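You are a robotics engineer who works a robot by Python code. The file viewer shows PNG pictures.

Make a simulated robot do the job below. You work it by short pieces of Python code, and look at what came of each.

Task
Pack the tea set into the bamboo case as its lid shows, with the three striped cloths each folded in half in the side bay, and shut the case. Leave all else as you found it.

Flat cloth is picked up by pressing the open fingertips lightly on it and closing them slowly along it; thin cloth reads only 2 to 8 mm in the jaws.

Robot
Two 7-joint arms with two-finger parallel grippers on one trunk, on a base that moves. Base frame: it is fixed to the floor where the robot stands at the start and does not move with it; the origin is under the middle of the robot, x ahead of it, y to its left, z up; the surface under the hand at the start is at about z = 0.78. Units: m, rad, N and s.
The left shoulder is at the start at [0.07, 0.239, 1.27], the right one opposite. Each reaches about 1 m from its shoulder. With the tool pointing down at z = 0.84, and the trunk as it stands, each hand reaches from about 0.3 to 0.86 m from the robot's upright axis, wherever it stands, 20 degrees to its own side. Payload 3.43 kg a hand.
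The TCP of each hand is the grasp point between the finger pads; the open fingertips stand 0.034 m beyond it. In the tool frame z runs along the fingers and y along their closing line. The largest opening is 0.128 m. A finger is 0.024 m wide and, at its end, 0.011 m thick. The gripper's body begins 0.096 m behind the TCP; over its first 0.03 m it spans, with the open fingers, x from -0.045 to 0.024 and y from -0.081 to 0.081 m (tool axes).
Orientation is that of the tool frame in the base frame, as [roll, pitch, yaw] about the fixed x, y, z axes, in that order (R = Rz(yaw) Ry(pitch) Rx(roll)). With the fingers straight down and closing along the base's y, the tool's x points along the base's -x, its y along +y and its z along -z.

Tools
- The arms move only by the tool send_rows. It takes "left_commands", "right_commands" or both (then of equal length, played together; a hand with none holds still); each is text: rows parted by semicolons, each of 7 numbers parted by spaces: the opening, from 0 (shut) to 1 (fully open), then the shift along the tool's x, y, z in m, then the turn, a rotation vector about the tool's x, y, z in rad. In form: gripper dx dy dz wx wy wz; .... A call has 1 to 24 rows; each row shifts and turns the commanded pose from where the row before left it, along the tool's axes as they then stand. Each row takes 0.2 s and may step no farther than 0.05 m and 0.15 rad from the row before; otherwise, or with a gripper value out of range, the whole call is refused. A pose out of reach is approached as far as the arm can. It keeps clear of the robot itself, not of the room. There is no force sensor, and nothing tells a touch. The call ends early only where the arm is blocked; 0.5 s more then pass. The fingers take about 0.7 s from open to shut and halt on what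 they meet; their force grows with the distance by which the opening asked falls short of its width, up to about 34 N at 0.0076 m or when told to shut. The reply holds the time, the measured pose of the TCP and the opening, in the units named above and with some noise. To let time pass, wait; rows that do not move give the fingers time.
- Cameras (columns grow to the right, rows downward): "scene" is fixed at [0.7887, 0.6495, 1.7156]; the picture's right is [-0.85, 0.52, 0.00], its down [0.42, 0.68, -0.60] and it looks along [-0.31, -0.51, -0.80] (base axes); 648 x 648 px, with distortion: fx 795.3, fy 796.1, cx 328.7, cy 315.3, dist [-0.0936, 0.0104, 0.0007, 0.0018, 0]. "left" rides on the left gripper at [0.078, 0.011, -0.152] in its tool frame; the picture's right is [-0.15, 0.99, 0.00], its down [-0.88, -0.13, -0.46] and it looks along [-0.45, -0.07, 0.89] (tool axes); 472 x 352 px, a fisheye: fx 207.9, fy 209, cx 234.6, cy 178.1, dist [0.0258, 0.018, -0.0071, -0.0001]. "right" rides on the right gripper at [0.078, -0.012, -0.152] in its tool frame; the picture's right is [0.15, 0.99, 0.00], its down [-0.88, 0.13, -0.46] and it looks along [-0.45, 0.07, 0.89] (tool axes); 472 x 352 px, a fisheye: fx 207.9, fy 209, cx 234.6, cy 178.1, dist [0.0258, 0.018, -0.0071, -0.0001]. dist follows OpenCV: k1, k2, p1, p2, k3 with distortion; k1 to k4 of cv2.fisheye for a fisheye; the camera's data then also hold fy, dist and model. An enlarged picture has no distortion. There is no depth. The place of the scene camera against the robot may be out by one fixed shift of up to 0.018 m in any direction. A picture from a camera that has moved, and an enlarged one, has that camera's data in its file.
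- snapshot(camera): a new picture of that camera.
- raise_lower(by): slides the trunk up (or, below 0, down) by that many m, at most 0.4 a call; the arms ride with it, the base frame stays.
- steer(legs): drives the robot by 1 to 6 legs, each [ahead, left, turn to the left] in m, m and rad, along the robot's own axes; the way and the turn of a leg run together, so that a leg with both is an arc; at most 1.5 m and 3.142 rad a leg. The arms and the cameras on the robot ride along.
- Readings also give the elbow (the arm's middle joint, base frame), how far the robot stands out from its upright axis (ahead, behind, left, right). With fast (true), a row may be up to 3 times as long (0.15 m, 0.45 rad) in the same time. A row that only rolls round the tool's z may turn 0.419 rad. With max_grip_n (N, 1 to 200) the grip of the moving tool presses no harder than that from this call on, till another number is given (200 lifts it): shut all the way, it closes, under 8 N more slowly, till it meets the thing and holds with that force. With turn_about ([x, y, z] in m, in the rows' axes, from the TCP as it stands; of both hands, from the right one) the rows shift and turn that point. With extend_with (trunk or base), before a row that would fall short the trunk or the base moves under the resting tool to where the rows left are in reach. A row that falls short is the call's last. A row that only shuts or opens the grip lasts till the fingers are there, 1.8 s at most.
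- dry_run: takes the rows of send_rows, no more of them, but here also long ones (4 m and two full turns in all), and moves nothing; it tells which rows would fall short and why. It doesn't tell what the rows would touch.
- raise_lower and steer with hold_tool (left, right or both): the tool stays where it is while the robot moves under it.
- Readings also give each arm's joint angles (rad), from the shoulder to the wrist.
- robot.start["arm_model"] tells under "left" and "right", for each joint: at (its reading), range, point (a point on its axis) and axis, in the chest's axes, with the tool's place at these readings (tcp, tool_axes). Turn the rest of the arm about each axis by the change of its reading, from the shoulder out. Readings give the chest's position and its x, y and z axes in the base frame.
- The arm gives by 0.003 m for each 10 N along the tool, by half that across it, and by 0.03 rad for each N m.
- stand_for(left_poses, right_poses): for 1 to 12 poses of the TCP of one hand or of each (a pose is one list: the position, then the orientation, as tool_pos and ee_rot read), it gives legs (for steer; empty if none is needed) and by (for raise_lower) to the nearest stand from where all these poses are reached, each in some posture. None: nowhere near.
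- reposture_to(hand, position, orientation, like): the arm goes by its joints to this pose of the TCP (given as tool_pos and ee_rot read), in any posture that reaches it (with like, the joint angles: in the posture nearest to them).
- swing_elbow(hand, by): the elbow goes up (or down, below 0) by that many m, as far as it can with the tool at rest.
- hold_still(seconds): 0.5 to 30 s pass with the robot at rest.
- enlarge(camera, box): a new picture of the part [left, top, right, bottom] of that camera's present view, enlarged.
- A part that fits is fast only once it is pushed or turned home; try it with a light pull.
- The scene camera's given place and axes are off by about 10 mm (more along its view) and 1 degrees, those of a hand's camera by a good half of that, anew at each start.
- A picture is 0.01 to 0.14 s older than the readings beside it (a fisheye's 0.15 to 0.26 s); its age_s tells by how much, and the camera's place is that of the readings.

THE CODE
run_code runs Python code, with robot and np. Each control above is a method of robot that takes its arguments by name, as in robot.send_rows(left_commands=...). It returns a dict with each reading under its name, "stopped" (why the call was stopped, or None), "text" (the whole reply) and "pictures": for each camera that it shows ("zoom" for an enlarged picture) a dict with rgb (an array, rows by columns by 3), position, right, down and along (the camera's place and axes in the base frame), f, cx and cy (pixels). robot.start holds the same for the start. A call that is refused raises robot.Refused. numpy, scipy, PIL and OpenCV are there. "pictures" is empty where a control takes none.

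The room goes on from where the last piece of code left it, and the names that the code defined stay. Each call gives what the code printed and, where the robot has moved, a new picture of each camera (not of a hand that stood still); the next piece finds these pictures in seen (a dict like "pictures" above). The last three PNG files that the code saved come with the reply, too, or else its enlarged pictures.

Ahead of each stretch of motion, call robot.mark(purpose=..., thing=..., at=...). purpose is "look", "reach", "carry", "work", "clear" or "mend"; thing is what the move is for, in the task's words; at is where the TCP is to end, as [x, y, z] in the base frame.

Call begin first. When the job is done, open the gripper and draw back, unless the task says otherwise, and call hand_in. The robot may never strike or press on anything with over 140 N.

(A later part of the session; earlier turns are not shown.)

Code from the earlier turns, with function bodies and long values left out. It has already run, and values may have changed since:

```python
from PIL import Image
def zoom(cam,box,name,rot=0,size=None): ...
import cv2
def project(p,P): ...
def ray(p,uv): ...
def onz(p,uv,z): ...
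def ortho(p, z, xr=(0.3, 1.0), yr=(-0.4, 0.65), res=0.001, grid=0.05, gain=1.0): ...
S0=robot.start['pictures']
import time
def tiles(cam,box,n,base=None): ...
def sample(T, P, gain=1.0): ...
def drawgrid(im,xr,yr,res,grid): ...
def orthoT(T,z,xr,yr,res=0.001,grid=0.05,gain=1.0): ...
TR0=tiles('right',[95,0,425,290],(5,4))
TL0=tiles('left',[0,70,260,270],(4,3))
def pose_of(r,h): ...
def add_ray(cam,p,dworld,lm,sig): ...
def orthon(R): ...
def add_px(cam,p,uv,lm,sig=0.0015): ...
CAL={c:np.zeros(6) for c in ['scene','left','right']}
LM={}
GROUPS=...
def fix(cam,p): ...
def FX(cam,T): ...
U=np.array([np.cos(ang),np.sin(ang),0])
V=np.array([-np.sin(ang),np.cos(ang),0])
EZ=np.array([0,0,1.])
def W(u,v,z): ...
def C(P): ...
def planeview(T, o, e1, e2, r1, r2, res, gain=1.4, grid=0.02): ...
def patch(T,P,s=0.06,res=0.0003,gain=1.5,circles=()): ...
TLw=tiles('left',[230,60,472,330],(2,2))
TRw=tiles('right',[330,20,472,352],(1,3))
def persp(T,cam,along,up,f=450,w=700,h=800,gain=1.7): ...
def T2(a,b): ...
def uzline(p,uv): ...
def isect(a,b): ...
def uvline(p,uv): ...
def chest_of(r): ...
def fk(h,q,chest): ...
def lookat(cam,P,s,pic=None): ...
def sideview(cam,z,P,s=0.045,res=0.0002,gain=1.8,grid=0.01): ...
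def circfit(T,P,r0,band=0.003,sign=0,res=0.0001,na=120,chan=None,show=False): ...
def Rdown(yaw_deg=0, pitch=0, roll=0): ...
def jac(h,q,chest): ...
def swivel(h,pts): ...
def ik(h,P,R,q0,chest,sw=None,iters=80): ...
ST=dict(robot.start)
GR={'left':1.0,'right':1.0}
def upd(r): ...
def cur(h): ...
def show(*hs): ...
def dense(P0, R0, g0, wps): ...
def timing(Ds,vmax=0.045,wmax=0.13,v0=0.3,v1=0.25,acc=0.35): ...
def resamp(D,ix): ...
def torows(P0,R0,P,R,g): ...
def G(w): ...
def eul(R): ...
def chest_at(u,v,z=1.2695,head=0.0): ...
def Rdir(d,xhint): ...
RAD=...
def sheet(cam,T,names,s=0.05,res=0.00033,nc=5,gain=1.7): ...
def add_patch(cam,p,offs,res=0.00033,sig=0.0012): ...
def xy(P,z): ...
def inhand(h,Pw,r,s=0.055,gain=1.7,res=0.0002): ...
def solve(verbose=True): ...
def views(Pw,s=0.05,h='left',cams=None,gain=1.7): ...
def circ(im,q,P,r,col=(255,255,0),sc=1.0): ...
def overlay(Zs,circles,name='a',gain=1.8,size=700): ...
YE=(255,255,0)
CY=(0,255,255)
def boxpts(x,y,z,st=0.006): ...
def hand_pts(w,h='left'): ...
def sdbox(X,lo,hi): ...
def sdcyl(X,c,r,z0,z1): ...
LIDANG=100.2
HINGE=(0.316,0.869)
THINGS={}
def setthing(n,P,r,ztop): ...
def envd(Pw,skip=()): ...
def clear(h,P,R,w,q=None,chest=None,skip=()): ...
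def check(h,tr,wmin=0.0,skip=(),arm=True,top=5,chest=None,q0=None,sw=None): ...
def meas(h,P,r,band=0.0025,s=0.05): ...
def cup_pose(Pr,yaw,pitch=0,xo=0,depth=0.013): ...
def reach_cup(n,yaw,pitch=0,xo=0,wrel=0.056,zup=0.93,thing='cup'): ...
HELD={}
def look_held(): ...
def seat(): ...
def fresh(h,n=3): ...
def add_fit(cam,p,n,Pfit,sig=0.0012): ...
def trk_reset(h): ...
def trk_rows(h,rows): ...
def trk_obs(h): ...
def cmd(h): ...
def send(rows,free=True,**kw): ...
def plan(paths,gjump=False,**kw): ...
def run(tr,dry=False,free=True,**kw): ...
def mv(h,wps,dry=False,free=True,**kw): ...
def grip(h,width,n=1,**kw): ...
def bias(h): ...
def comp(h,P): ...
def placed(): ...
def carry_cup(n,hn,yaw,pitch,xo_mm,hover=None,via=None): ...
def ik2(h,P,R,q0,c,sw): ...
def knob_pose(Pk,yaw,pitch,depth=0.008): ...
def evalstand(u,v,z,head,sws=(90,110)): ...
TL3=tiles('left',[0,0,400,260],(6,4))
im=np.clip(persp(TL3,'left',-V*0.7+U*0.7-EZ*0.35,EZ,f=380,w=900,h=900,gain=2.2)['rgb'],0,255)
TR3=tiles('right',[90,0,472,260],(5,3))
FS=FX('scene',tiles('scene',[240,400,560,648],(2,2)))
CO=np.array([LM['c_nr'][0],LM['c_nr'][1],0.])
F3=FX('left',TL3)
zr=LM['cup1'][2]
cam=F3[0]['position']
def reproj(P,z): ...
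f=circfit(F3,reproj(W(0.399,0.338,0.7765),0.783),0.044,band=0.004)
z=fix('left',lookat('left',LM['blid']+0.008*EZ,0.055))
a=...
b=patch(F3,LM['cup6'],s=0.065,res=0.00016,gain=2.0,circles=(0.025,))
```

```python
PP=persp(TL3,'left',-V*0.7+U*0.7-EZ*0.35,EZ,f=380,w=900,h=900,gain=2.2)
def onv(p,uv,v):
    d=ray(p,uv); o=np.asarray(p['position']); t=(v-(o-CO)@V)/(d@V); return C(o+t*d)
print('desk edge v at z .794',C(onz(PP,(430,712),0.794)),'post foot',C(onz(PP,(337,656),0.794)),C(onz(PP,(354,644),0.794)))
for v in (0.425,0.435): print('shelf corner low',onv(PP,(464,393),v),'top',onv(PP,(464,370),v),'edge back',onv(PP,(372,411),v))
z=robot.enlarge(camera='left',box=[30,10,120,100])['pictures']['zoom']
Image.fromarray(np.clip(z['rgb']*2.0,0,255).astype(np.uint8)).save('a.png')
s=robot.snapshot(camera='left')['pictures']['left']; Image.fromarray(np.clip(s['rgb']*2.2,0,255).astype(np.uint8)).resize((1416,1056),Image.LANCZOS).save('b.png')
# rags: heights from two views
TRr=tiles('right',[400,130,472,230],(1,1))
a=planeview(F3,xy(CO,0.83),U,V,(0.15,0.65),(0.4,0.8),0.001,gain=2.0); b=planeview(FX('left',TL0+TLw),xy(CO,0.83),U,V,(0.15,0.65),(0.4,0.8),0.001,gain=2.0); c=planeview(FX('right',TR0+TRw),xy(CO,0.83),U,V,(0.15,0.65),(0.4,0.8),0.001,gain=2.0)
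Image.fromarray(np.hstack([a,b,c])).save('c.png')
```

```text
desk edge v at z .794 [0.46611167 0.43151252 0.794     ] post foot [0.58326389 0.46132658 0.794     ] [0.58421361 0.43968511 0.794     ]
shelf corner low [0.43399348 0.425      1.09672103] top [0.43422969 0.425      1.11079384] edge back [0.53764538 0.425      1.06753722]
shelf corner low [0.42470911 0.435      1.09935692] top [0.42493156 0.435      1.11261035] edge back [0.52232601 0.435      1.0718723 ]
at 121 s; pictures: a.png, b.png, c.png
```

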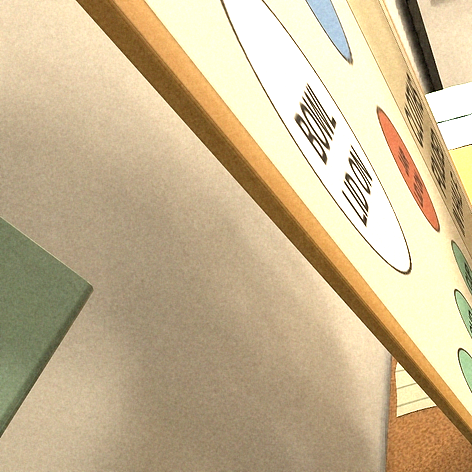

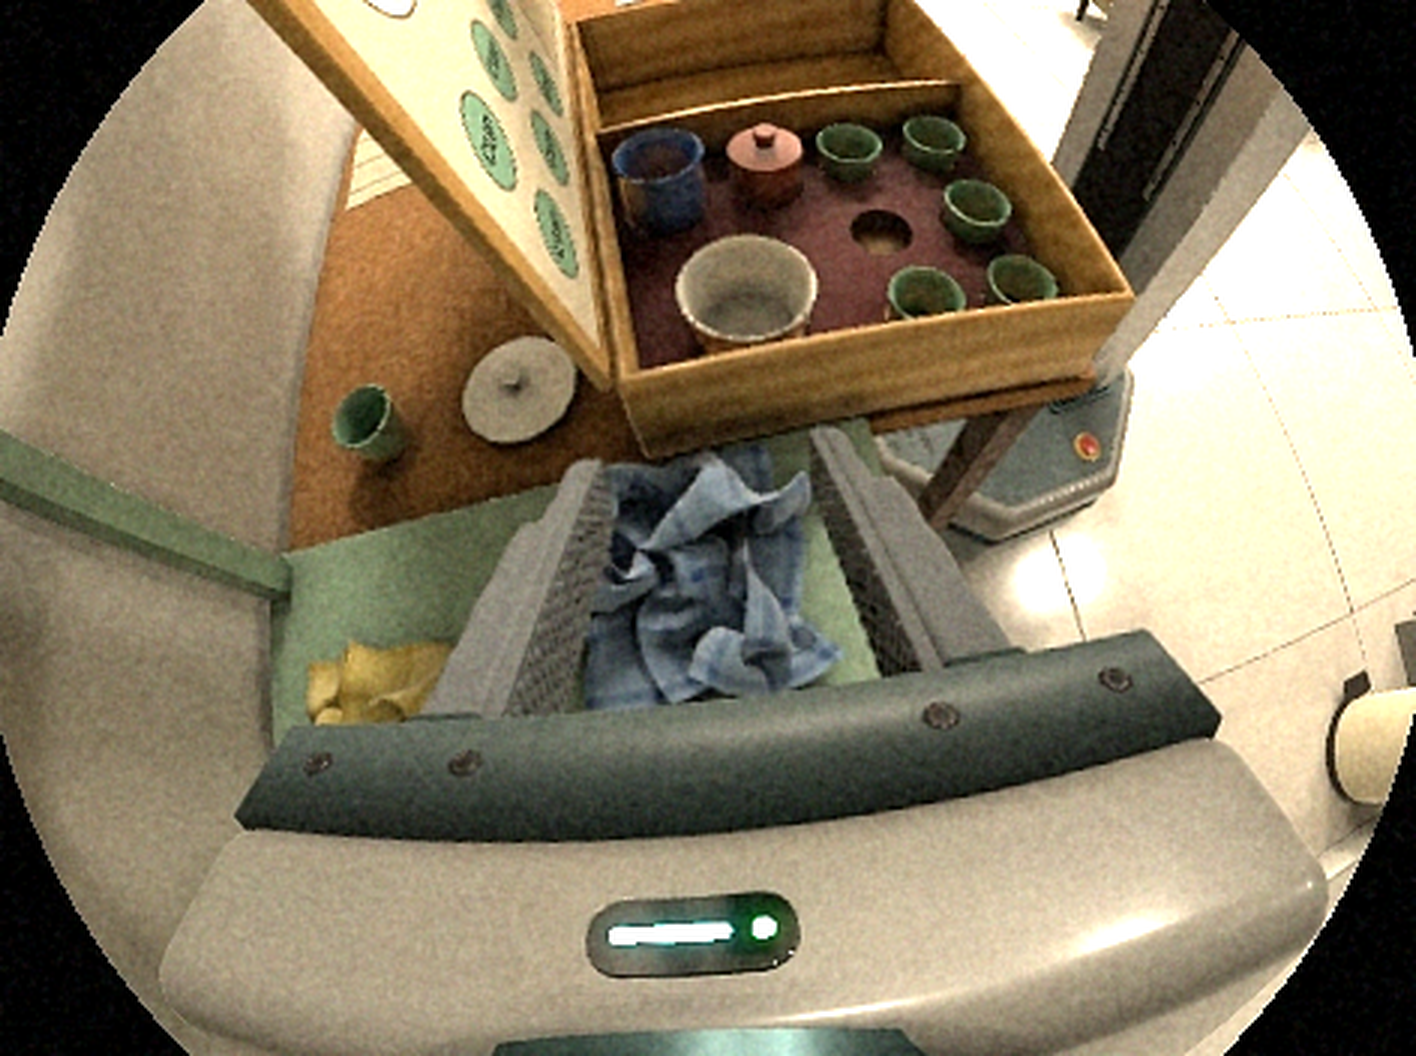

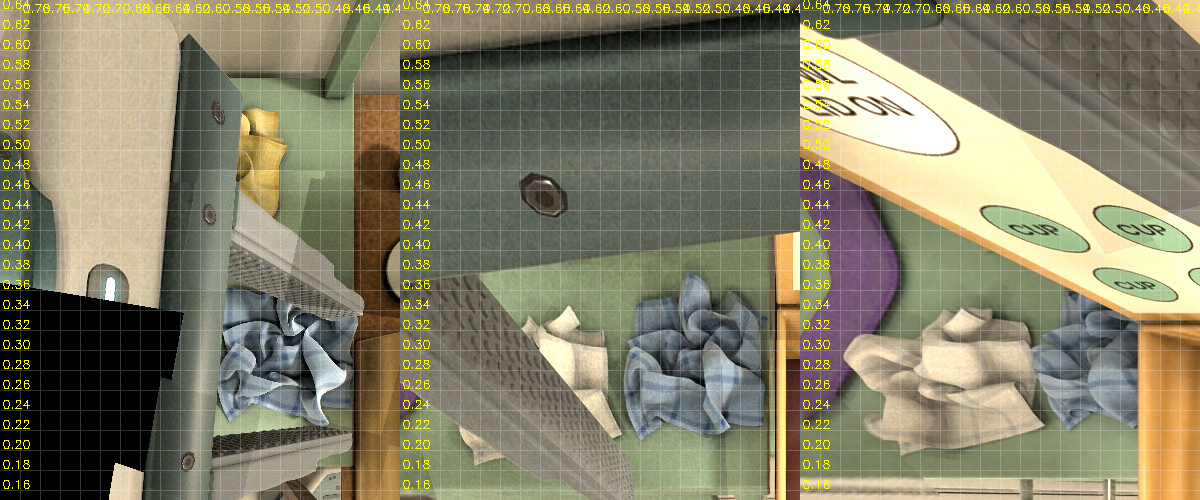

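```python
BODY=np.vstack([boxpts((-.018,.018),(-.083,.083),(-.10,-.083),0.008),boxpts((-.026,.026),(-.083,.083),(-.145,-.096),0.008),boxpts((-.047,-.02),(-.025,.025),(-.145,-.094),0.008)])
CAMP=boxpts((0.03,0.102),(-.02,.02),(-.19,-.132),0.01)
def envd(Pw,skip=()):
    X=C(Pw); o={}
    o['table']=sdbox(X,(-0.015,-0.47,0.74),(0.605,0.425,0.777))
    o['near wall']=sdbox(X,(0,0,0.77),(0.008,0.421,0.869)); o['far wall']=sdbox(X,(0.306,0,0.77),(0.314,0.421,0.869))
    o['right wall']=sdbox(X,(0,0,0.77),(0.314,0.008,0.869)); o['left wall']=sdbox(X,(0,0.413,0.77),(0.314,0.421,0.869))
    o['divider']=sdbox(X,(0,0.165,0.77),(0.314,0.1715,0.851)); o['foam']=sdbox(X,(0,0.17,0.77),(0.314,0.421,0.8035))
    a=np.radians(LIDANG); e=np.array([-np.cos(a),np.sin(a)]); nrm=np.array([np.sin(a),np.cos(a)]); d=X[:,[0,2]]-np.array(HINGE)
    Y=np.c_[d@e,X[:,1],d@nrm]; o['lid']=sdbox(Y,(0,0,0),(0.316,0.421,0.010)); o['tab']=sdbox(Y,(0.31,0.175,0),(0.34,0.246,0.010))
    o['wall']=0.607-X[:,0]; o['desk']=sdbox(X,(0.18,0.43,0.6),(0.62,1.23,0.796)); o['rags']=np.minimum(sdbox(X,(0.2,0.44,0.79),(0.39,0.78,0.845)),sdbox(X,(0.43,0.5,0.79),(0.59,0.68,0.845)))
    o['shelf']=sdbox(X,(0.424,0.428,1.08),(0.62,1.23,1.102)); o['post']=sdbox(X,(0.581,0.437,0.79),(0.62,0.465,1.1)); o['tray']=sdbox(X,(0.425,0.72,1.1),(0.62,1.05,1.17))
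    o['white']=sdbox(X,(-0.02,-1.6,0.7),(0.62,-0.47,0.81))
    for n,(c,r,zt) in THINGS.items(): o[n]=sdcyl(X,c,r,0.77,zt)
    return {k:v for k,v in o.items() if k not in skip}
LOAD={'left':None,'right':None}
def clear(h,P,R,w,q=None,chest=None,skip=()):
    parts=hand_pts(w,h)
    if LOAD[h] is not None: parts['load']=LOAD[h]
    Xs=[X@R.T+P for X in parts.values()]; names=list(parts); rad=[0]*len(names)
    segs=[('wrist',P-R[:,2]*0.17,P-R[:,2]*0.236,0.052)]
    if q is not None:
        pts=fk(h,q,chest)[2]; segs+=[('fore',pts[3],pts[5],0.048),('upper',pts[1],pts[3],0.068)]
    for n,a,b,r in segs: Xs.append(a+np.linspace(0,1,20)[:,None]*(b-a)); names.append(n); rad.append(r)
    ix=np.cumsum([0]+[len(X) for X in Xs])[:-1]; out={}
    for k,d in envd(np.vstack(Xs),skip).items():
        for n,m,r in zip(names,np.minimum.reduceat(d,ix),rad): out[n,k]=m-r
    return out
q=fix('scene',robot.enlarge(camera='scene',box=[40,0,260,220])['pictures']['zoom']); im=np.clip(q['rgb']*1.6,0,255).astype(np.uint8).copy(); p,R=cur('right')
for part,X in hand_pts(0.128,'right').items():
    for x in project(q,X[::3]@R.T+p): cv2.circle(im,(int(x[0]),int(x[1])),1,(255,0,0) if part=='body' else (0,255,255),-1)
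Image.fromarray(np.hstack([im,np.clip(q['rgb']*1.6,0,255).astype(np.uint8)])).save('a.png')
LM['cup6']=W(0.5055,0.3548,0.820); LM['bknob']=W(0.397,0.345,0.8025)
setthing('blid',LM['bknob'],0.044,0.786); setthing('bknob',LM['bknob'],0.009,0.803); setthing('cup6',LM['cup6'],0.025,0.820)
c0=chest_of(ST); q0=np.array(ST['left_joint angles'])
for dz in (0,-0.1):
    c=(c0[0]+dz*EZ,c0[1]); res=[]
    for t in (35,40,45,50,55,60):
        for yaw in (70,80,90,100,110,120):
            P,R=cup_pose(LM['cup6'],yaw,t,0,0.012); q,e=ik2('left',P,R,q0,c,90)
            if e>0.002: continue
            d=clear('left',P,R,0.066,q,c,skip=('cup6','table','bknob','blid')); k=min(d,key=d.get); res.append((round(d[k]*1000),t,yaw,k,round(q[3],2)))
    print(dz,sorted(res,reverse=True)[:8])
```

```text
0 [(30, 50, 120, ('body', 'rags'), np.float64(1.08)), (26, 45, 120, ('wrist', 'shelf'), np.float64(1.1)), (21, 50, 110, ('body', 'post'), np.float64(0.87)), (19, 55, 120, ('body', 'rags'), np.float64(1.05)), (19, 45, 110, ('body', 'post'), np.float64(0.91)), (16, 55, 110, ('body', 'rags'), np.float64(0.82)), (10, 40, 120, ('wrist', 'shelf'), np.float64(1.11)), (8, 60, 120, ('body', 'rags'), np.float64(1.02))]
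-0.1 [(30, 50, 120, ('body', 'rags'), np.float64(1.27)), (26, 45, 120, ('wrist', 'shelf'), np.float64(1.27)), (21, 50, 110, ('body', 'post'), np.float64(1.09)), (19, 55, 120, ('body', 'rags'), np.float64(1.26)), (19, 45, 110, ('body', 'post'), np.float64(1.11)), (16, 55, 110, ('body', 'rags'), np.float64(1.07)), (10, 40, 120, ('wrist', 'shelf'), np.float64(1.27)), (8, 60, 120, ('body', 'rags'), np.float64(1.24))]
at 121 s; pictures: a.png
```

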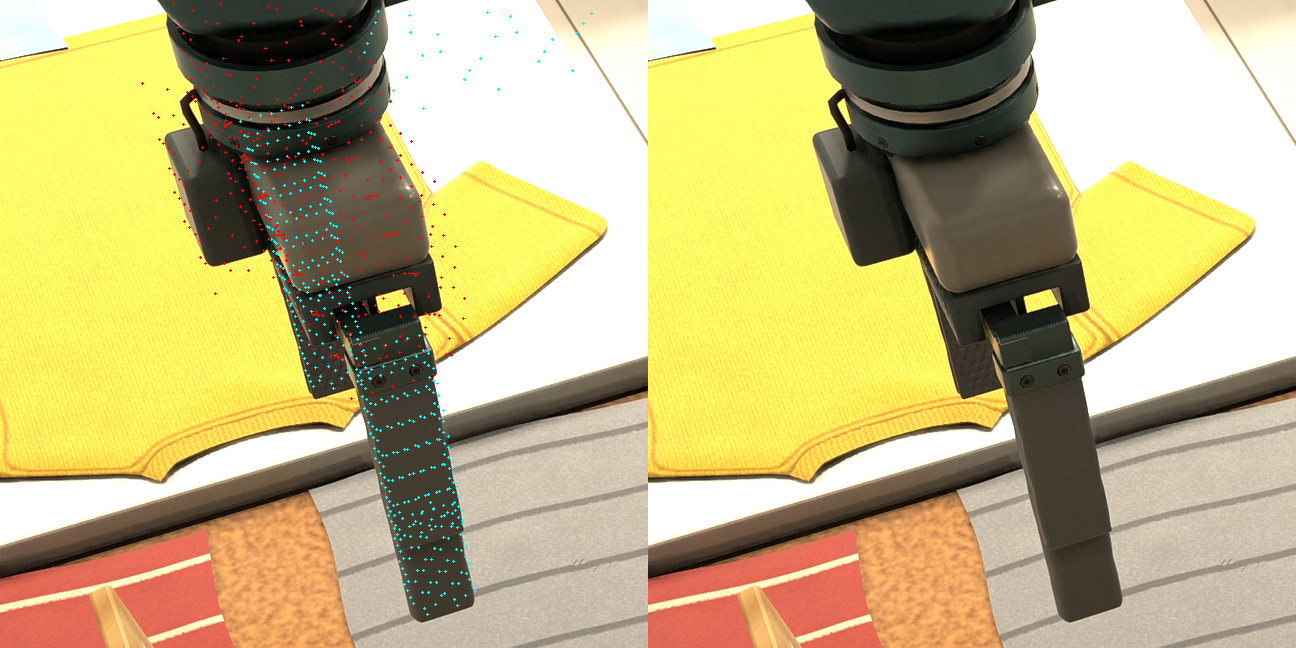

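```python
res=[]
for t in (42,45,48):
    for yaw in (120,125,130,135,140):
        P,R=cup_pose(LM['cup6'],yaw,t,0,0.012); q,e=ik2('left',P,R,q0,c0,90)
        d=clear('left',P,R,0.066,q,c0,skip=('cup6','table','bknob','blid')); k=min(d,key=d.get); res.append((round(d[k]*1000),t,yaw,k,round(q[3],2)))
print(sorted(res,reverse=True)[:8])
res=[]
for t in (42,45,48):
    for yaw in (45,60,75,90,105,120):
        P,R=cup_pose(xy(LM['hC'],0.8278),yaw,t,0,0.012); q,e=ik2('left',P,R,q0,c0,90)
        d=clear('left',P,R,0.058,q,c0,skip=('foam',)); k=min(d,key=d.get); res.append((round(d[k]*1000),t,yaw,k,round(q[3],2),round(e,3)))
print(sorted(res,reverse=True)[:10])
Pg,Rg=cup_pose(LM['cup6'],126,46,0,0.012)
tr=plan({'left':[(W(0.375,0.49,0.925),Rdown(112,50),G(0.068),0.06),(Pg-0.055*Rg[:,2],Rg,G(0.068),0.03),(Pg,None,None)]},vmax=0.035,wmax=0.12)
check('left',tr,sw=88,top=8); check('left',tr,sw=75,top=4); run(tr,dry=True)
```

```text
[(32, 48, 120, ('body', 'lid'), np.float64(1.09)), (26, 45, 120, ('wrist', 'shelf'), np.float64(1.1)), (24, 45, 125, ('body', 'lid'), np.float64(1.18)), (22, 48, 125, ('body', 'lid'), np.float64(1.17)), (21, 42, 130, ('body', 'lid'), np.float64(1.25)), (19, 45, 130, ('body', 'lid'), np.float64(1.25)), (18, 42, 125, ('wrist', 'shelf'), np.float64(1.18)), (17, 48, 130, ('body', 'lid'), np.float64(1.25))]
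[(10, 48, 45, ('tip', 'in_hD'), np.float64(1.8), 0.0), (10, 45, 45, ('tip', 'in_hD'), np.float64(1.84), 0.0), (10, 42, 45, ('tip', 'in_hD'), np.float64(1.88), 0.0), (7, 45, 90, ('tip', 'in_hD'), np.float64(2.16), 0.0), (7, 42, 90, ('tip', 'in_hD'), np.float64(2.19), 0.0), (4, 48, 90, ('body', 'left wall'), np.float64(2.13), 0.0), (4, 48, 60, ('tip', 'in_hD'), np.float64(1.9), 0.0), (4, 45, 120, ('tip', 'in_hD'), np.float64(2.38), 0.0), (4, 45, 105, ('tip', 'in_hD'), np.float64(2.27), 0.0), (4, 45, 75, ('tip', 'in_hD'), np.float64(2.05), 0.0)]
left 13 rows; ik err 0.000; cam-shelf -3.1 mm @8; body-lid 5.4 mm @8; tip-cup6 9.0 mm @12; wrist-shelf 17.3 mm @9; fore-shelf 21.3 mm @9; tip-lid 24.3 mm @4; finger-cup6 25.2 mm @12; tip-table 26.0 mm @12
left 13 rows; ik err 0.000; cam-shelf -3.1 mm @8; body-lid 5.4 mm @8; tip-cup6 9.0 mm @12; wrist-shelf 17.3 mm @9
dry 13 rows: every row is in reach
at 121 s; pictures: scene
```

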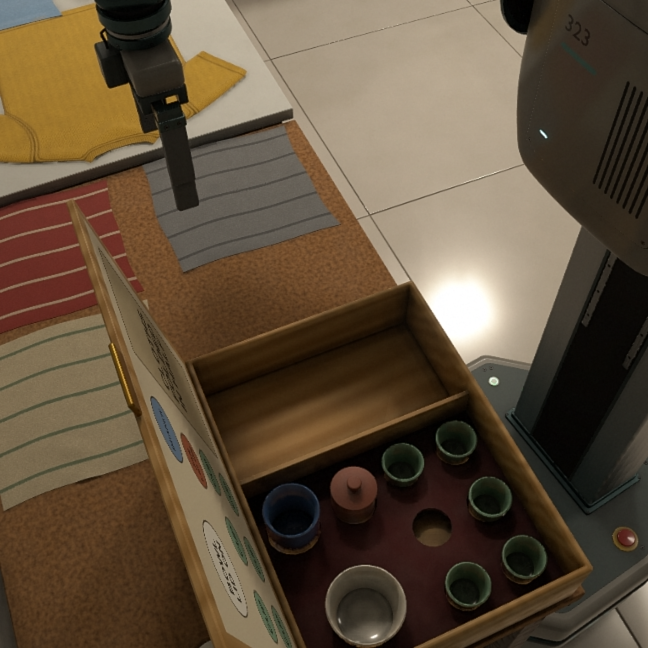

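```python
from scipy.optimize import minimize
def wp_of(x): return W(x[0],x[1],x[2]),Rdown(x[3]*400,x[4]*400)
def optpath(h,start,mid,end,w,skip=(),want=0.025,iters=350,ns=22,seed=0,blend=0.05,wl=0.02):
    # start: (P,R); mid: list of [u,v,z,yaw,pitch]; end: list of fixed waypoints
    x0=np.array([[m[0],m[1],m[2],m[3]/400,m[4]/400] for m in mid]).ravel(); rg=np.random.default_rng(seed)
    def build(x): return [wp_of(m)+(G(w),blend) for m in x.reshape(-1,5)]+end
    def cost(x):
        P,R,g=dense(start[0],start[1],G(w),build(x)); dl=np.linalg.norm(np.diff(P,axis=0),axis=1)+0.2*(R[:-1].inv()*R[1:]).magnitude(); S=np.r_[0,np.cumsum(dl)]
        ii=np.searchsorted(S,np.linspace(0,S[-1]*0.999,ns)); Rm=R[ii].as_matrix(); c=0
        for i,k in enumerate(ii):
            d=np.array(list(clear(h,P[k],Rm[i],w,skip=skip).values())); c+=np.sum(np.clip(want-d,0,None)**2)
        return c/want**2*0.02+wl*S[-1]*10
    best=cost(x0); s=0.015
    for it in range(iters):
        x=x0+s*rg.normal(size=len(x0))*(rg.random(len(x0))<0.5); c=cost(x)
        if c<best: best,x0=c,x; s=min(s*1.3,0.03)
        else: s=max(s*0.96,0.003)
    print('cost',round(best,3),[(np.round(m[:3],3).tolist(),round(m[3]*400),round(m[4]*400)) for m in x0.reshape(-1,5)]); return build(x0)
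t0=time.time()
Pg,Rg=cup_pose(LM['cup6'],119,47,0,0.012); Ppre=Pg-0.03*Rg[:,2]
wps=optpath('left',cmd('left'),[[0.35,0.53,0.92,100,52],[0.44,0.47,0.875,110,54]],[(Ppre,Rg,G(0.068))],0.068,skip=('cup6',),want=0.03)
print(time.time()-t0)
tr=plan({'left':wps},vmax=0.035,wmax=0.12); check('left',tr,sw=88,top=8); check('left',tr,sw=75,top=4); run(tr,dry=True)
```

```text
cost 0.101 [([0.319, 0.54, 0.964], 118, 58), ([0.477, 0.41, 0.854], 118, 58)]
54.550780296325684
left 16 rows; ik err 0.000; wrist-shelf 14.8 mm @15; tip-cup6 15.2 mm @15; fore-shelf 18.8 mm @15; cam-shelf 20.4 mm @15; body-lid 26.0 mm @14; body-rags 26.4 mm @12; tip-rags 29.2 mm @10; tip-lid 29.8 mm @8
left 16 rows; ik err 0.000; wrist-shelf 14.8 mm @15; tip-cup6 15.2 mm @15; fore-shelf 18.3 mm @15; cam-shelf 20.4 mm @15
dry 16 rows: every row is in reach
at 121 s; pictures: scene
```

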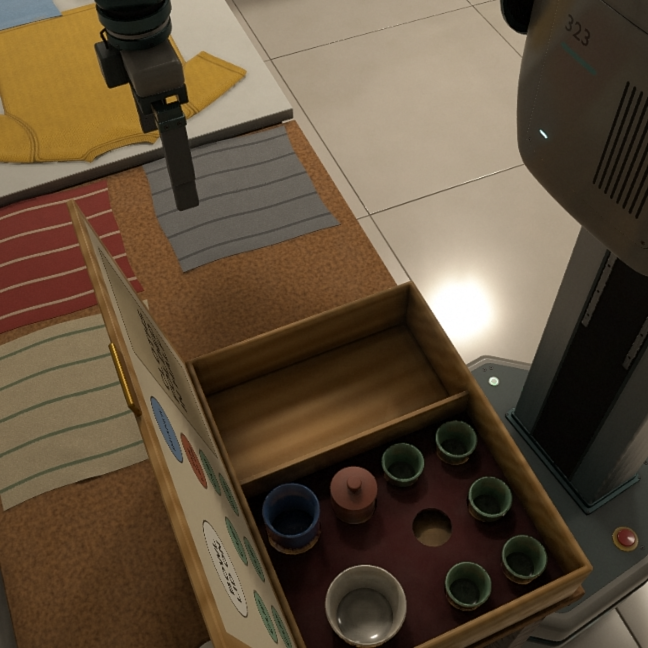

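```python
for t in (48,50,52):
    P,R=cup_pose(xy(LM['hC'],0.8278),42,t,0,0.012); d=clear('left',P,R,0.058); print(t,[(k,round(d[k]*1000)) for k in sorted(d,key=d.get)[:4]])
Pg,Rg=cup_pose(LM['cup6'],118,50,0,0.012); Ppre=Pg-0.025*Rg[:,2]+0.006*(V*0.88-U*0.47)
wps=[(W(0.319,0.54,0.96),Rdown(112,57),G(0.068),0.05),(W(0.468,0.425,0.861),Rdown(118,58),G(0.068),0.03),(Ppre,Rdown(118,52),G(0.068))]
tr=plan({'left':wps},vmax=0.035,wmax=0.12)
if check('left',tr,sw=85,top=8)>0.012:
    robot.mark(purpose='reach',thing='sixth cup',at=Pg.tolist()); run(tr); show('left')
    z,f=meas('left',LM['cup6'],0.025,band=0.003,s=0.045); print(C(f[0]))
    z2,f2=meas('left',xy(LM['bknob'],0.7835),0.044,band=0.003,s=0.06); print(C(f2[0]))
    overlay({'l':z,'m':z2},[(LM['cup6'],0.025,YE),(f[0],f[1],CY),(f2[0],f2[1],CY),(LM['bknob'],0.008,YE)],size=600)
```

```text
48 [(('tip', 'foam'), 7), (('tip', 'in_hA'), 12), (('tip', 'in_hD'), 12), (('finger', 'in_hA'), 13)]
50 [(('tip', 'foam'), 7), (('tip', 'in_hA'), 11), (('finger', 'in_hA'), 11), (('tip', 'in_hD'), 12)]
52 [(('tip', 'foam'), 7), (('body', 'left wall'), 9), (('tip', 'in_hA'), 10), (('finger', 'in_hA'), 10)]
left 14 rows; ik err 0.000; tip-cup6 14.6 mm @13; tip-rags 25.9 mm @9; body-rags 26.0 mm @12; cam-shelf 26.2 mm @10; finger-rags 28.5 mm @10; body-lid 30.0 mm @13; tip-lid 31.3 mm @7; tip-desk 36.0 mm @11
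left uvz [0.4861 0.3922 0.8505] yaw 117.9 p 52.1 r 0.1 open 0.0673 q [1.14, 0.67, -1.529, 1.136, -0.845, 0.693, -1.309] elbow [0.09 0.64 1.12] sw 88
t 124.5 chest [0.1722, 0.2803, 1.266] base [0.1664, 0.2822, 0.004]
meas [ 2.1 -2.6  0. ] r 0.0233 q 0.70
[0.50788537 0.35251401 0.82      ]
meas [-0.3 -1.1  0. ] r 0.0433 q 0.65
[0.39688549 0.34392361 0.7835    ]
at 125 s; pictures: scene, left, a.png
```

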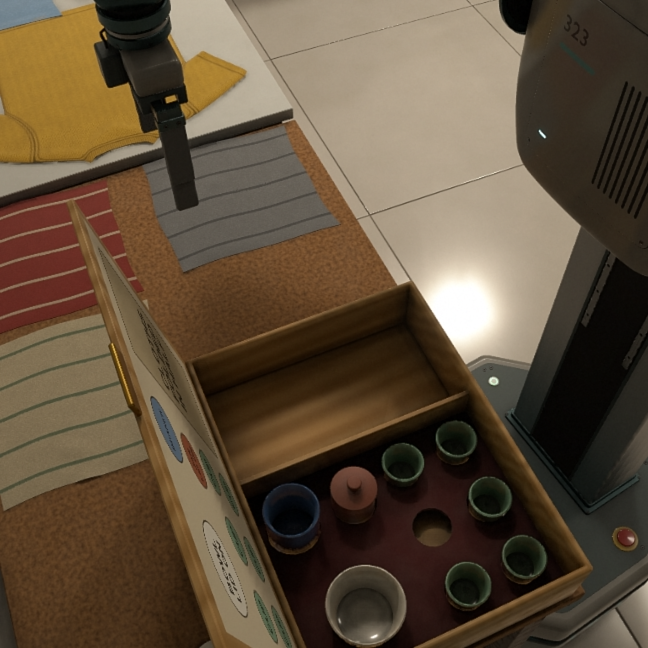

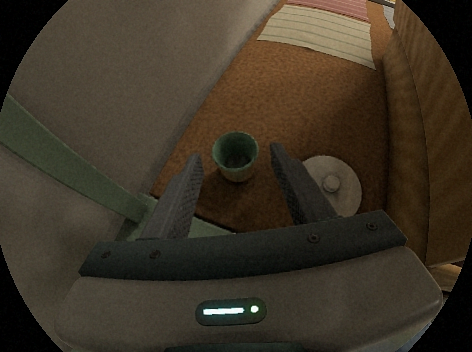

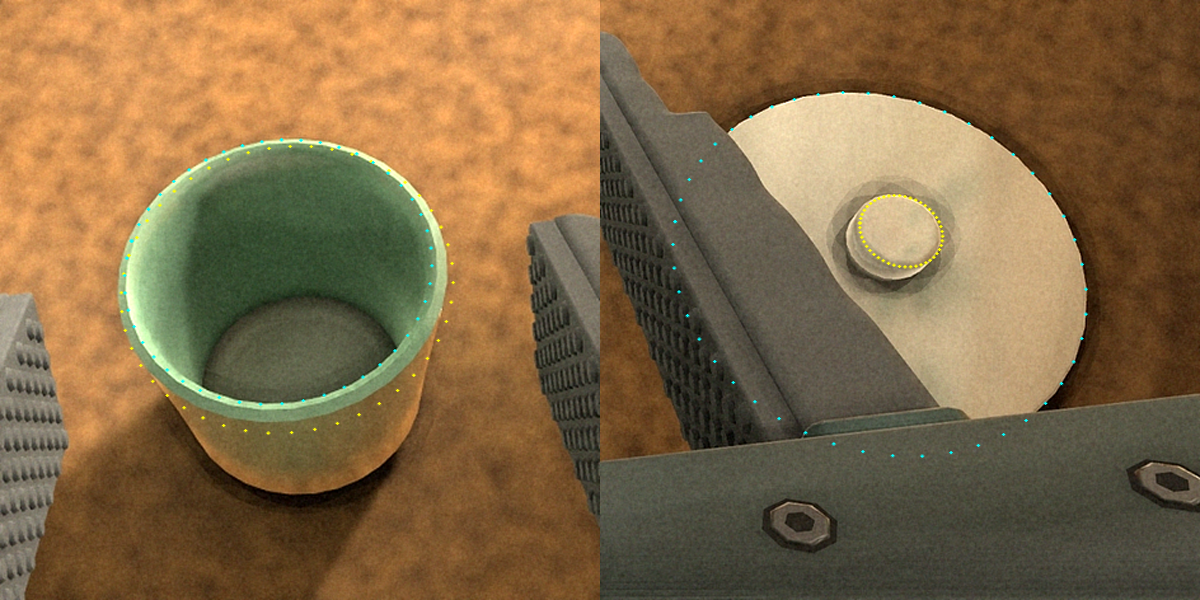

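```python
LM['cup6']=W(0.507,0.3538,0.820)
Pg,Rg=cup_pose(LM['cup6'],118,50,0,0.012)
mv('left',[(Pg+bias('left'),Rg,G(0.068))],vmax=0.02); show('left')
grip('left',0,max_grip_n=16); print(ST['left_opening'])
p,R=cur('left'); o=R.T@(LM['cup6']-p); print(o*1000); o[1]=0
def cylpts(c,r0,r1,z0,z1,n=16):
    a=np.linspace(0,2*np.pi,n,endpoint=False); return np.vstack([np.c_[c[0]+r*np.cos(a),c[1]+r*np.sin(a),np.full(n,z)] for r,z in zip(np.linspace(r0,r1,4),np.linspace(z0,z1,4))]+[[c[0],c[1],z0]])
LOAD['left']=(cylpts(p+R@o,0.02,0.025,0.7775,0.82)-p)@R; THINGS.pop('cup6')
z=fix('left',lookat('left',p+R@o,0.045)); overlay({'l':z},[(p+R@o,0.025,YE)],size=600)
Rp=Rdown(42,50); rim=xy(LM['hC'],0.8278); H=rim-Rp@o; HELD.update(n='cup6',hn='hC',o=o,H=H,Rp=Rp,rim=rim)
pc,Rc=cmd('left')
wps=[(pc+0.018*EZ,Rdown(118,51),0,0.012),(W(0.462,0.425,0.875),Rdown(117,60),0,0.03),(W(0.33,0.53,0.955),Rdown(108,57),0,0.06),(W(0.2,0.45,0.965),Rdown(75,50),0,0.07),(H+0.10*EZ,Rp,0,0.035),(H+0.03*EZ,Rp,0)]
tr=plan({'left':wps},vmax=0.04,wmax=0.13); check('left',tr,wmin=0.049,sw=88,top=10); run(tr,dry=True)
```

```text
left uvz [0.4985 0.3684 0.8341] yaw 117.8 p 50.0 r 0.0 open 0.0673 q [1.15, 0.599, -1.562, 1.079, -0.876, 0.679, -1.274] elbow [0.11 0.62 1.12] sw 87
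t 125.8 chest [0.1722, 0.2803, 1.266] base [0.1664, 0.2822, 0.004]
0.0484
[-0.35490329 -0.85183575 21.20703989]
left 20 rows; ik err 0.000; load-foam 11.8 mm @19; load-rags 13.3 mm @4; load-table 13.3 mm @0; cam-shelf 21.9 mm @2; load-in_hD 25.1 mm @19; load-desk 25.3 mm @2; wrist-lid 27.2 mm @19; body-lid 28.2 mm @1; tip-in_hD 29.3 mm @19; fore-lid 31.1 mm @19
dry 20 rows: every row is in reach
at 128 s; pictures: scene, left, a.png
```

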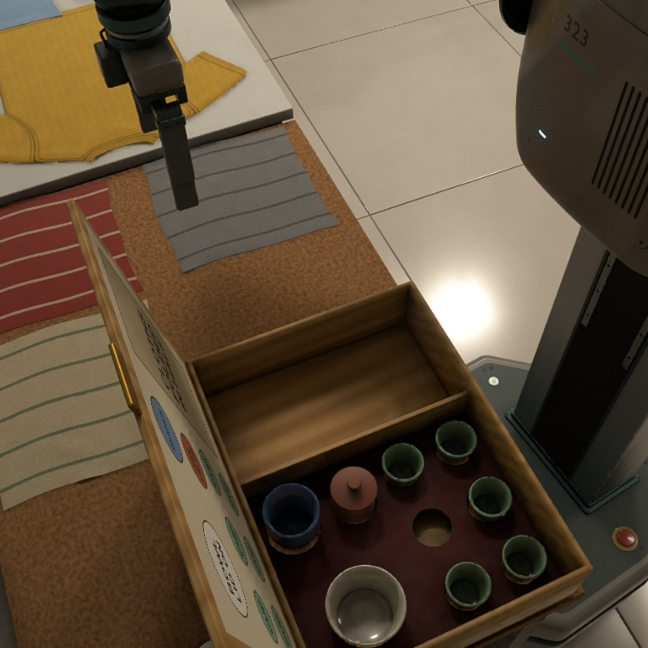

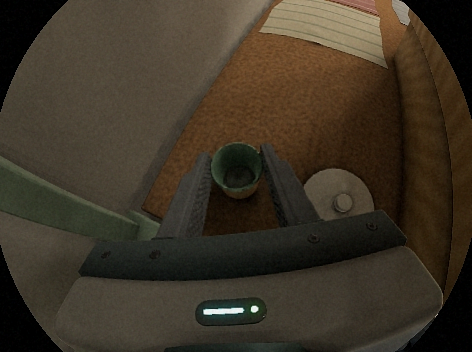

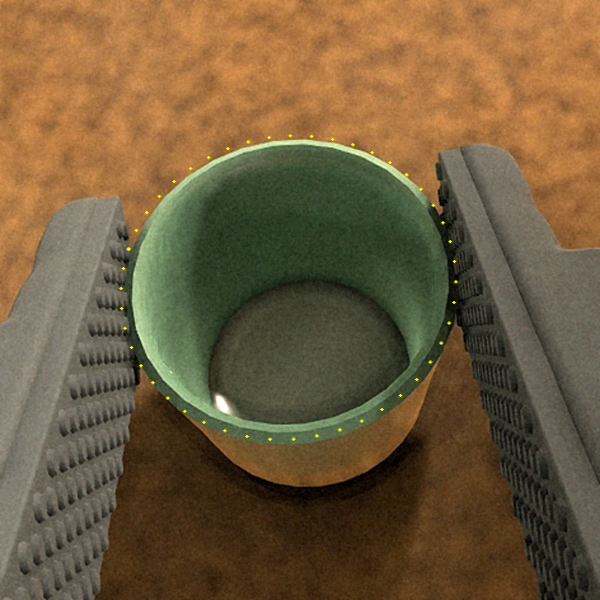

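```python
tr=plan({'left':wps},vmax=0.034,wmax=0.12); print(len(tr['left'][0]))
robot.mark(purpose='carry',thing='sixth cup',at=H.tolist()); run(tr); look_held()
```

```text
23
left uvz [0.1291 0.3019 0.8724] yaw 42.3 p 50.1 r 0.0 open 0.0484 q [1.096, 0.784, -1.576, 1.834, -1.091, 1.316, -1.667] elbow [0.05 0.67 1.12] sw 90
t 132.8 chest [0.1716, 0.2804, 1.2655] base [0.1664, 0.2822, 0.004]
rim err [-0.  -0.6 30.7]
at 133 s; pictures: scene, left, a.png
```

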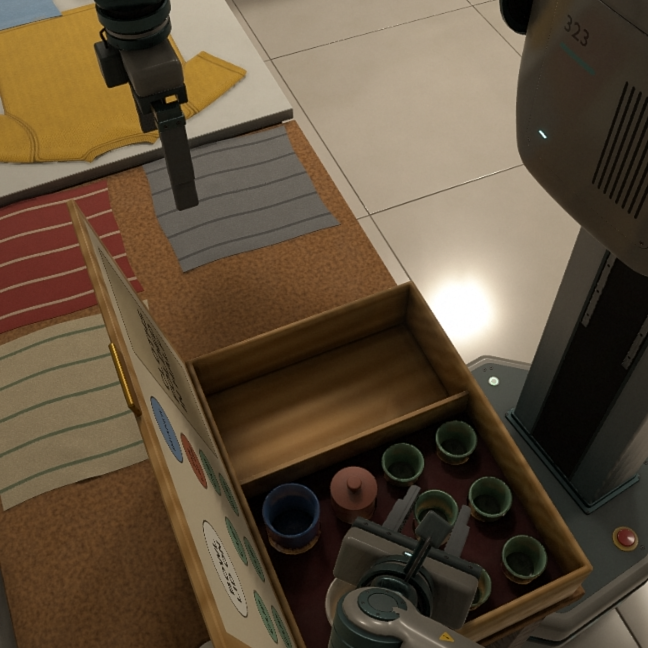

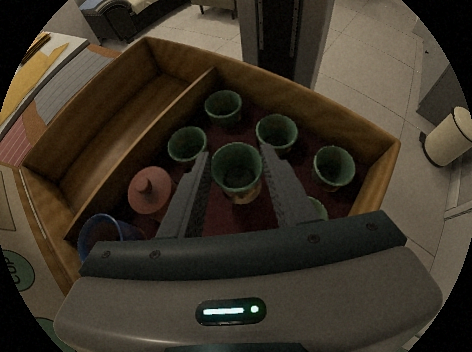

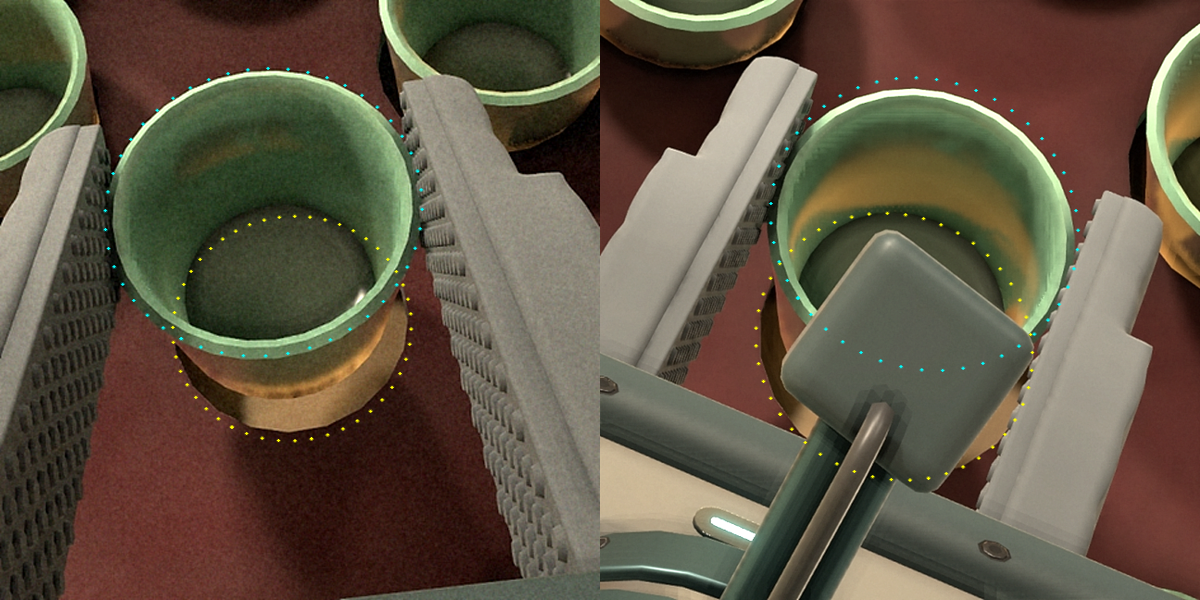

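```python
fw=Rdown(42)[:,0]; H2=H+0.0021*fw+bias('left')
mv('left',[(H2+0.018*EZ,Rp,0,0.006),(H2-0.0003*EZ,None,0)],vmax=0.012,free=False); look_held()
```

```text
left uvz [0.1276 0.3008 0.8415] yaw 42.4 p 50.1 r 0.0 open 0.0484 q [1.066, 0.763, -1.607, 1.784, -1.112, 1.288, -1.716] elbow [0.05 0.67 1.1 ] sw 88
t 134.6 chest [0.1714, 0.2803, 1.2658] base [0.1664, 0.2822, 0.004]
rim err [-1.6 -1.5 -0.2]
at 135 s; pictures: scene, left, a.png
```

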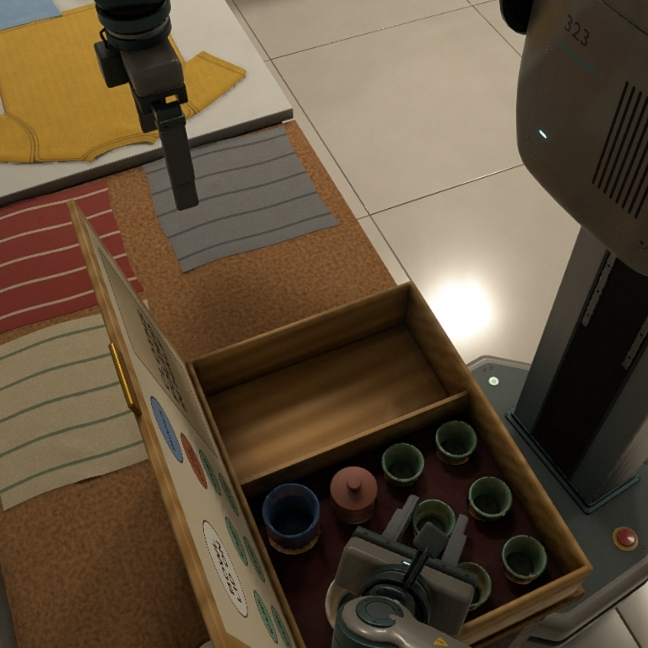

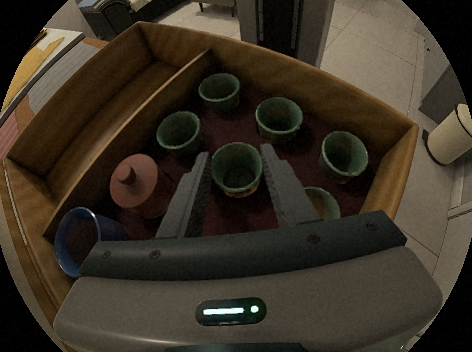

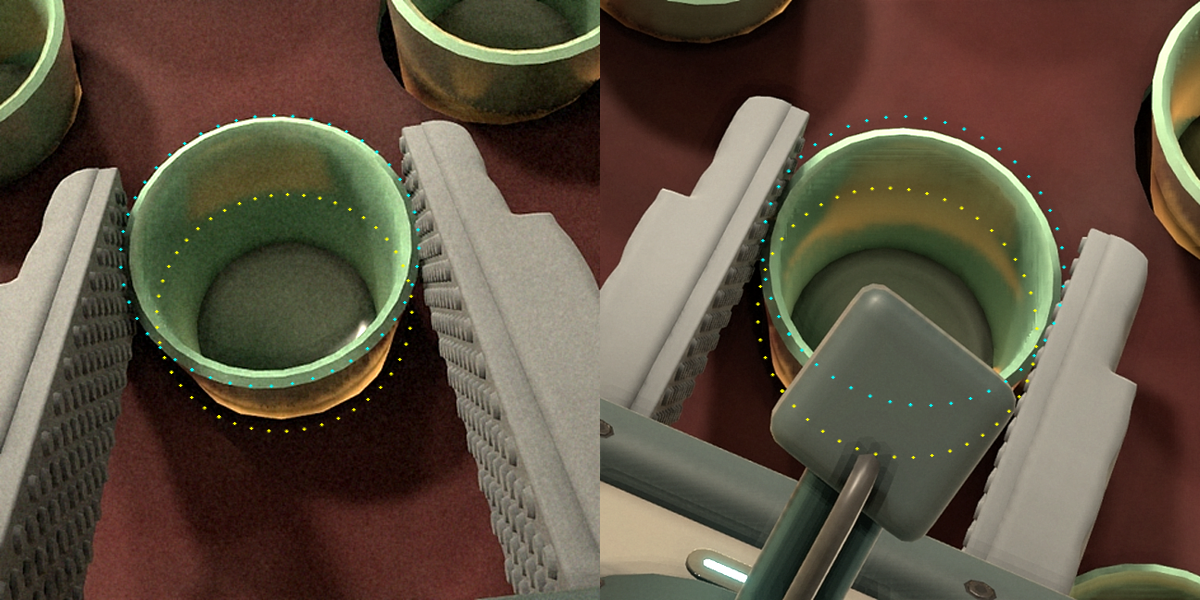

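```python
placed(); LOAD['left']=None
LM['bknob']=W(0.397,0.3445,0.8025); c0=chest_of(ST); q0=np.array(ST['left_joint angles'])
def corner_pose(Pk,yaw,t,below=0.0095):
    # the low corner of the pads goes on the knob's axis, 'below' under its top
    R=Rdown(yaw,t); return Pk-below*EZ-R@np.array([-0.012,0,0.034]),R
res=[]
for t in (25,30,35,40,45,50):
    for yaw in (20,30,40,50,60,70,80):
        P,R=corner_pose(LM['bknob'],yaw,t); q,e=ik2('left',P,R,q0,c0,88)
        d=clear('left',P,R,0.036,q,c0,skip=('table','bknob','blid')); k=min(d,key=d.get); res.append((round(d[k]*1000),t,yaw,k,round(float(q[3]),2),round(float(q[5]),2),round(e,3)))
for r_ in sorted(res,reverse=True)[:12]: print(r_)
res=[]
for t in (30,35,40,45):
    for yaw in (60,75,90,105,120,135):
        P,R=corner_pose(xy(LM['in_bowl'],0.861),yaw,t); q,e=ik2('left',P,R,q0,c0,88)
        d=clear('left',P,R,0.03,q,c0,skip=('bowl',)); k=min(d,key=d.get); res.append((round(d[k]*1000),t,yaw,k,round(float(q[3]),2),round(e,3)))
print(sorted(res,reverse=True)[:14])
```

```text
(17, 50, 70, ('finger', 'rags'), 0.63, 1.49, 0.0)
(13, 45, 70, ('body', 'lid'), 0.78, 1.4, 0.0)
(10, 45, 60, ('fore', 'shelf'), 0.52, 1.59, 0.0)
(5, 50, 80, ('body', 'rags'), 0.88, 1.27, 0.0)
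(4, 50, 60, ('fore', 'shelf'), 0.03, 1.97, 1.144)
(4, 40, 70, ('body', 'lid'), 0.9, 1.33, 0.0)
(1, 40, 60, ('fore', 'shelf'), 0.72, 1.48, 0.0)
(-2, 45, 80, ('body', 'lid'), 0.98, 1.21, 0.0)
(-2, 35, 70, ('body', 'lid'), 1.0, 1.28, 0.0)
(-4, 40, 80, ('body', 'lid'), 1.06, 1.17, 0.0)
(-5, 35, 80, ('body', 'lid'), 1.13, 1.15, 0.0)
(-5, 30, 80, ('body', 'lid'), 1.19, 1.14, 0.0)
[(35, 30, 120, ('finger', 'left wall'), 2.18, 0.0), (34, 35, 105, ('body', 'lid'), 2.06, 0.0), (33, 30, 135, ('finger', 'left wall'), 2.26, 0.0), (32, 40, 105, ('finger', 'left wall'), 2.04, 0.0), (32, 35, 120, ('finger', 'left wall'), 2.17, 0.0), (32, 30, 105, ('body', 'lid'), 2.08, 0.0), (30, 35, 135, ('finger', 'left wall'), 2.27, 0.0), (28, 45, 105, ('finger', 'left wall'), 2.01, 0.0), (28, 40, 120, ('finger', 'left wall'), 2.16, 0.0), (27, 40, 135, ('finger', 'left wall'), 2.28, 0.0), (25, 45, 120, ('finger', 'left wall'), 2.15, 0.0), (23, 45, 135, ('finger', 'left wall'), 2.27, 0.0), (17, 45, 90, ('body', 'lid'), 1.87, 0.0), (17, 30, 90, ('body', 'lid'), 1.98, 0.0)]
at 135 s; pictures: none, as the robot has not moved
```

```python
Pk,Rk=corner_pose(LM['bknob'],68,47); Ppre=Pk+0.012*EZ-0.008*Rk[:,2]
print(C(Pk),C(Ppre))
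d=clear('left',Pk,Rk,0.036,ik2('left',Pk,Rk,q0,c0,88)[0],c0,skip=('table','bknob','blid')); print([(k,round(d[k]*1000)) for k in sorted(d,key=d.get)[:6]])
st=(W(0.2,0.45,0.95),Rdown(75,50))
wps2=optpath('left',st,[[0.335,0.51,0.915,90,58],[0.42,0.44,0.86,80,55]],[(Ppre,Rdown(68,49),G(0.036))],0.036,skip=('bknob','blid','table'),want=0.028,iters=400)
pc,Rc=cmd('left'); g0=GR['left']; GR['left']=G(0.058)
wps=[(pc+0.075*EZ,Rc,G(0.058),0.03),(st[0],st[1],G(0.04),0.07)]+wps2
tr=plan({'left':wps},vmax=0.04,wmax=0.13); GR['left']=g0; check('left',tr,sw=88,top=10); run(tr,dry=True)
```

```text
[0.4032492  0.35996732 0.82496419] [0.40544096 0.36539212 0.84242018]
[(('body', 'lid'), 20), (('finger', 'rags'), 22), (('fore', 'shelf'), 23), (('body', 'rags'), 23), (('cam', 'lid'), 36), (('wrist', 'shelf'), 42)]
cost 0.099 [([0.357, 0.51, 0.91], 88, 62), ([0.408, 0.404, 0.88], 87, 63)]
left 19 rows; ik err 0.000; tip-in_hC 4.0 mm @0; fore-shelf 12.2 mm @18; tip-bknob 12.3 mm @18; tip-in_hD 15.7 mm @0; tip-in_hE 18.8 mm @0; tip-foam 19.2 mm @0; tip-in_hA 21.0 mm @0; finger-in_hA 23.5 mm @0; body-left wall 24.3 mm @0; cam-shelf 24.9 mm @12
dry 19 rows: every row is in reach
at 135 s; pictures: scene
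```

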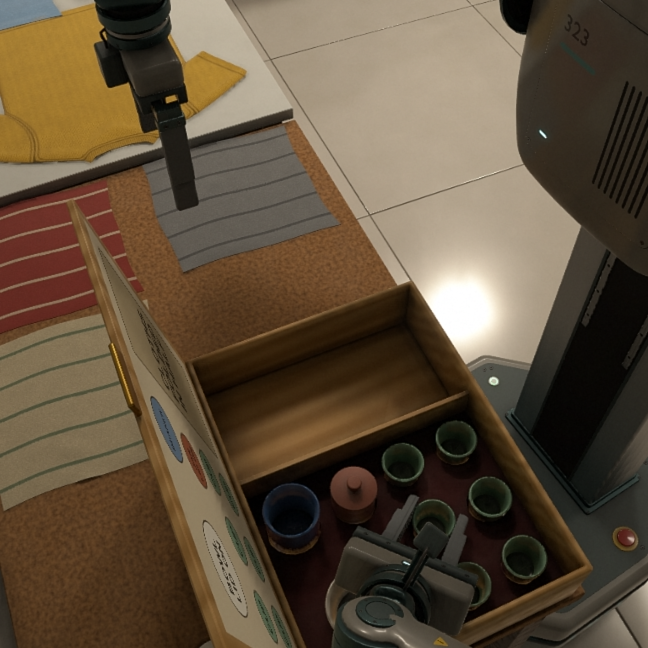

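```python
Pk,Rk=corner_pose(LM['bknob'],69,49); Ppre=Pk+0.010*EZ-0.007*Rk[:,2]
g0=GR['left']; GR['left']=G(0.058)
wps=[(pc+0.075*EZ,Rc,G(0.058),0.03),(st[0],st[1],G(0.04),0.07),(W(0.352,0.505,0.912),Rdown(88,61),G(0.036),0.05),(W(0.408,0.408,0.872),Rdown(82,60),G(0.036),0.03),(Ppre,Rdown(70,53),G(0.036))]
tr=plan({'left':wps},vmax=0.037,wmax=0.12); GR['left']=g0
if check('left',tr,sw=86,top=8,skip=('in_hC','bknob'))>0.012:
    robot.mark(purpose='clear',thing='sixth cup',at=(pc+0.075*EZ).tolist()); grip('left',0.058)
    robot.mark(purpose='reach',thing='bowl lid',at=Pk.tolist()); run(tr); show('left')
    z2,f2=meas('left',xy(LM['bknob'],0.7835),0.0435,band=0.003,s=0.06); print(C(f2[0]))
    z3=fix('left',lookat('left',LM['bknob'],0.025))
    overlay({'m':z2,'k':z3},[(f2[0],f2[1],CY),(LM['bknob'],0.008,YE)],size=600)
```

```text
left 19 rows; ik err 0.000; tip-in_hD 14.9 mm @0; tip-foam 18.1 mm @0; tip-in_hE 18.2 mm @0; tip-in_hA 20.1 mm @0; tip-rags 20.5 mm @13; cam-shelf 20.9 mm @13; finger-rags 21.5 mm @16; tip-lid 22.2 mm @12
left uvz [0.4058 0.3653 0.8392] yaw 70.0 p 52.9 r 0.1 open 0.0359 q [1.154, 0.414, -1.484, 0.654, -0.85, 1.525, -1.988] elbow [0.15 0.55 1.11] sw 91
t 139.4 chest [0.1724, 0.28, 1.267] base [0.1664, 0.2822, 0.004]
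meas [-2.2 -0.2  0. ] r 0.0433 q 0.74
[0.39484468 0.34402407 0.7835    ]
at 139 s; pictures: scene, left, a.png
```

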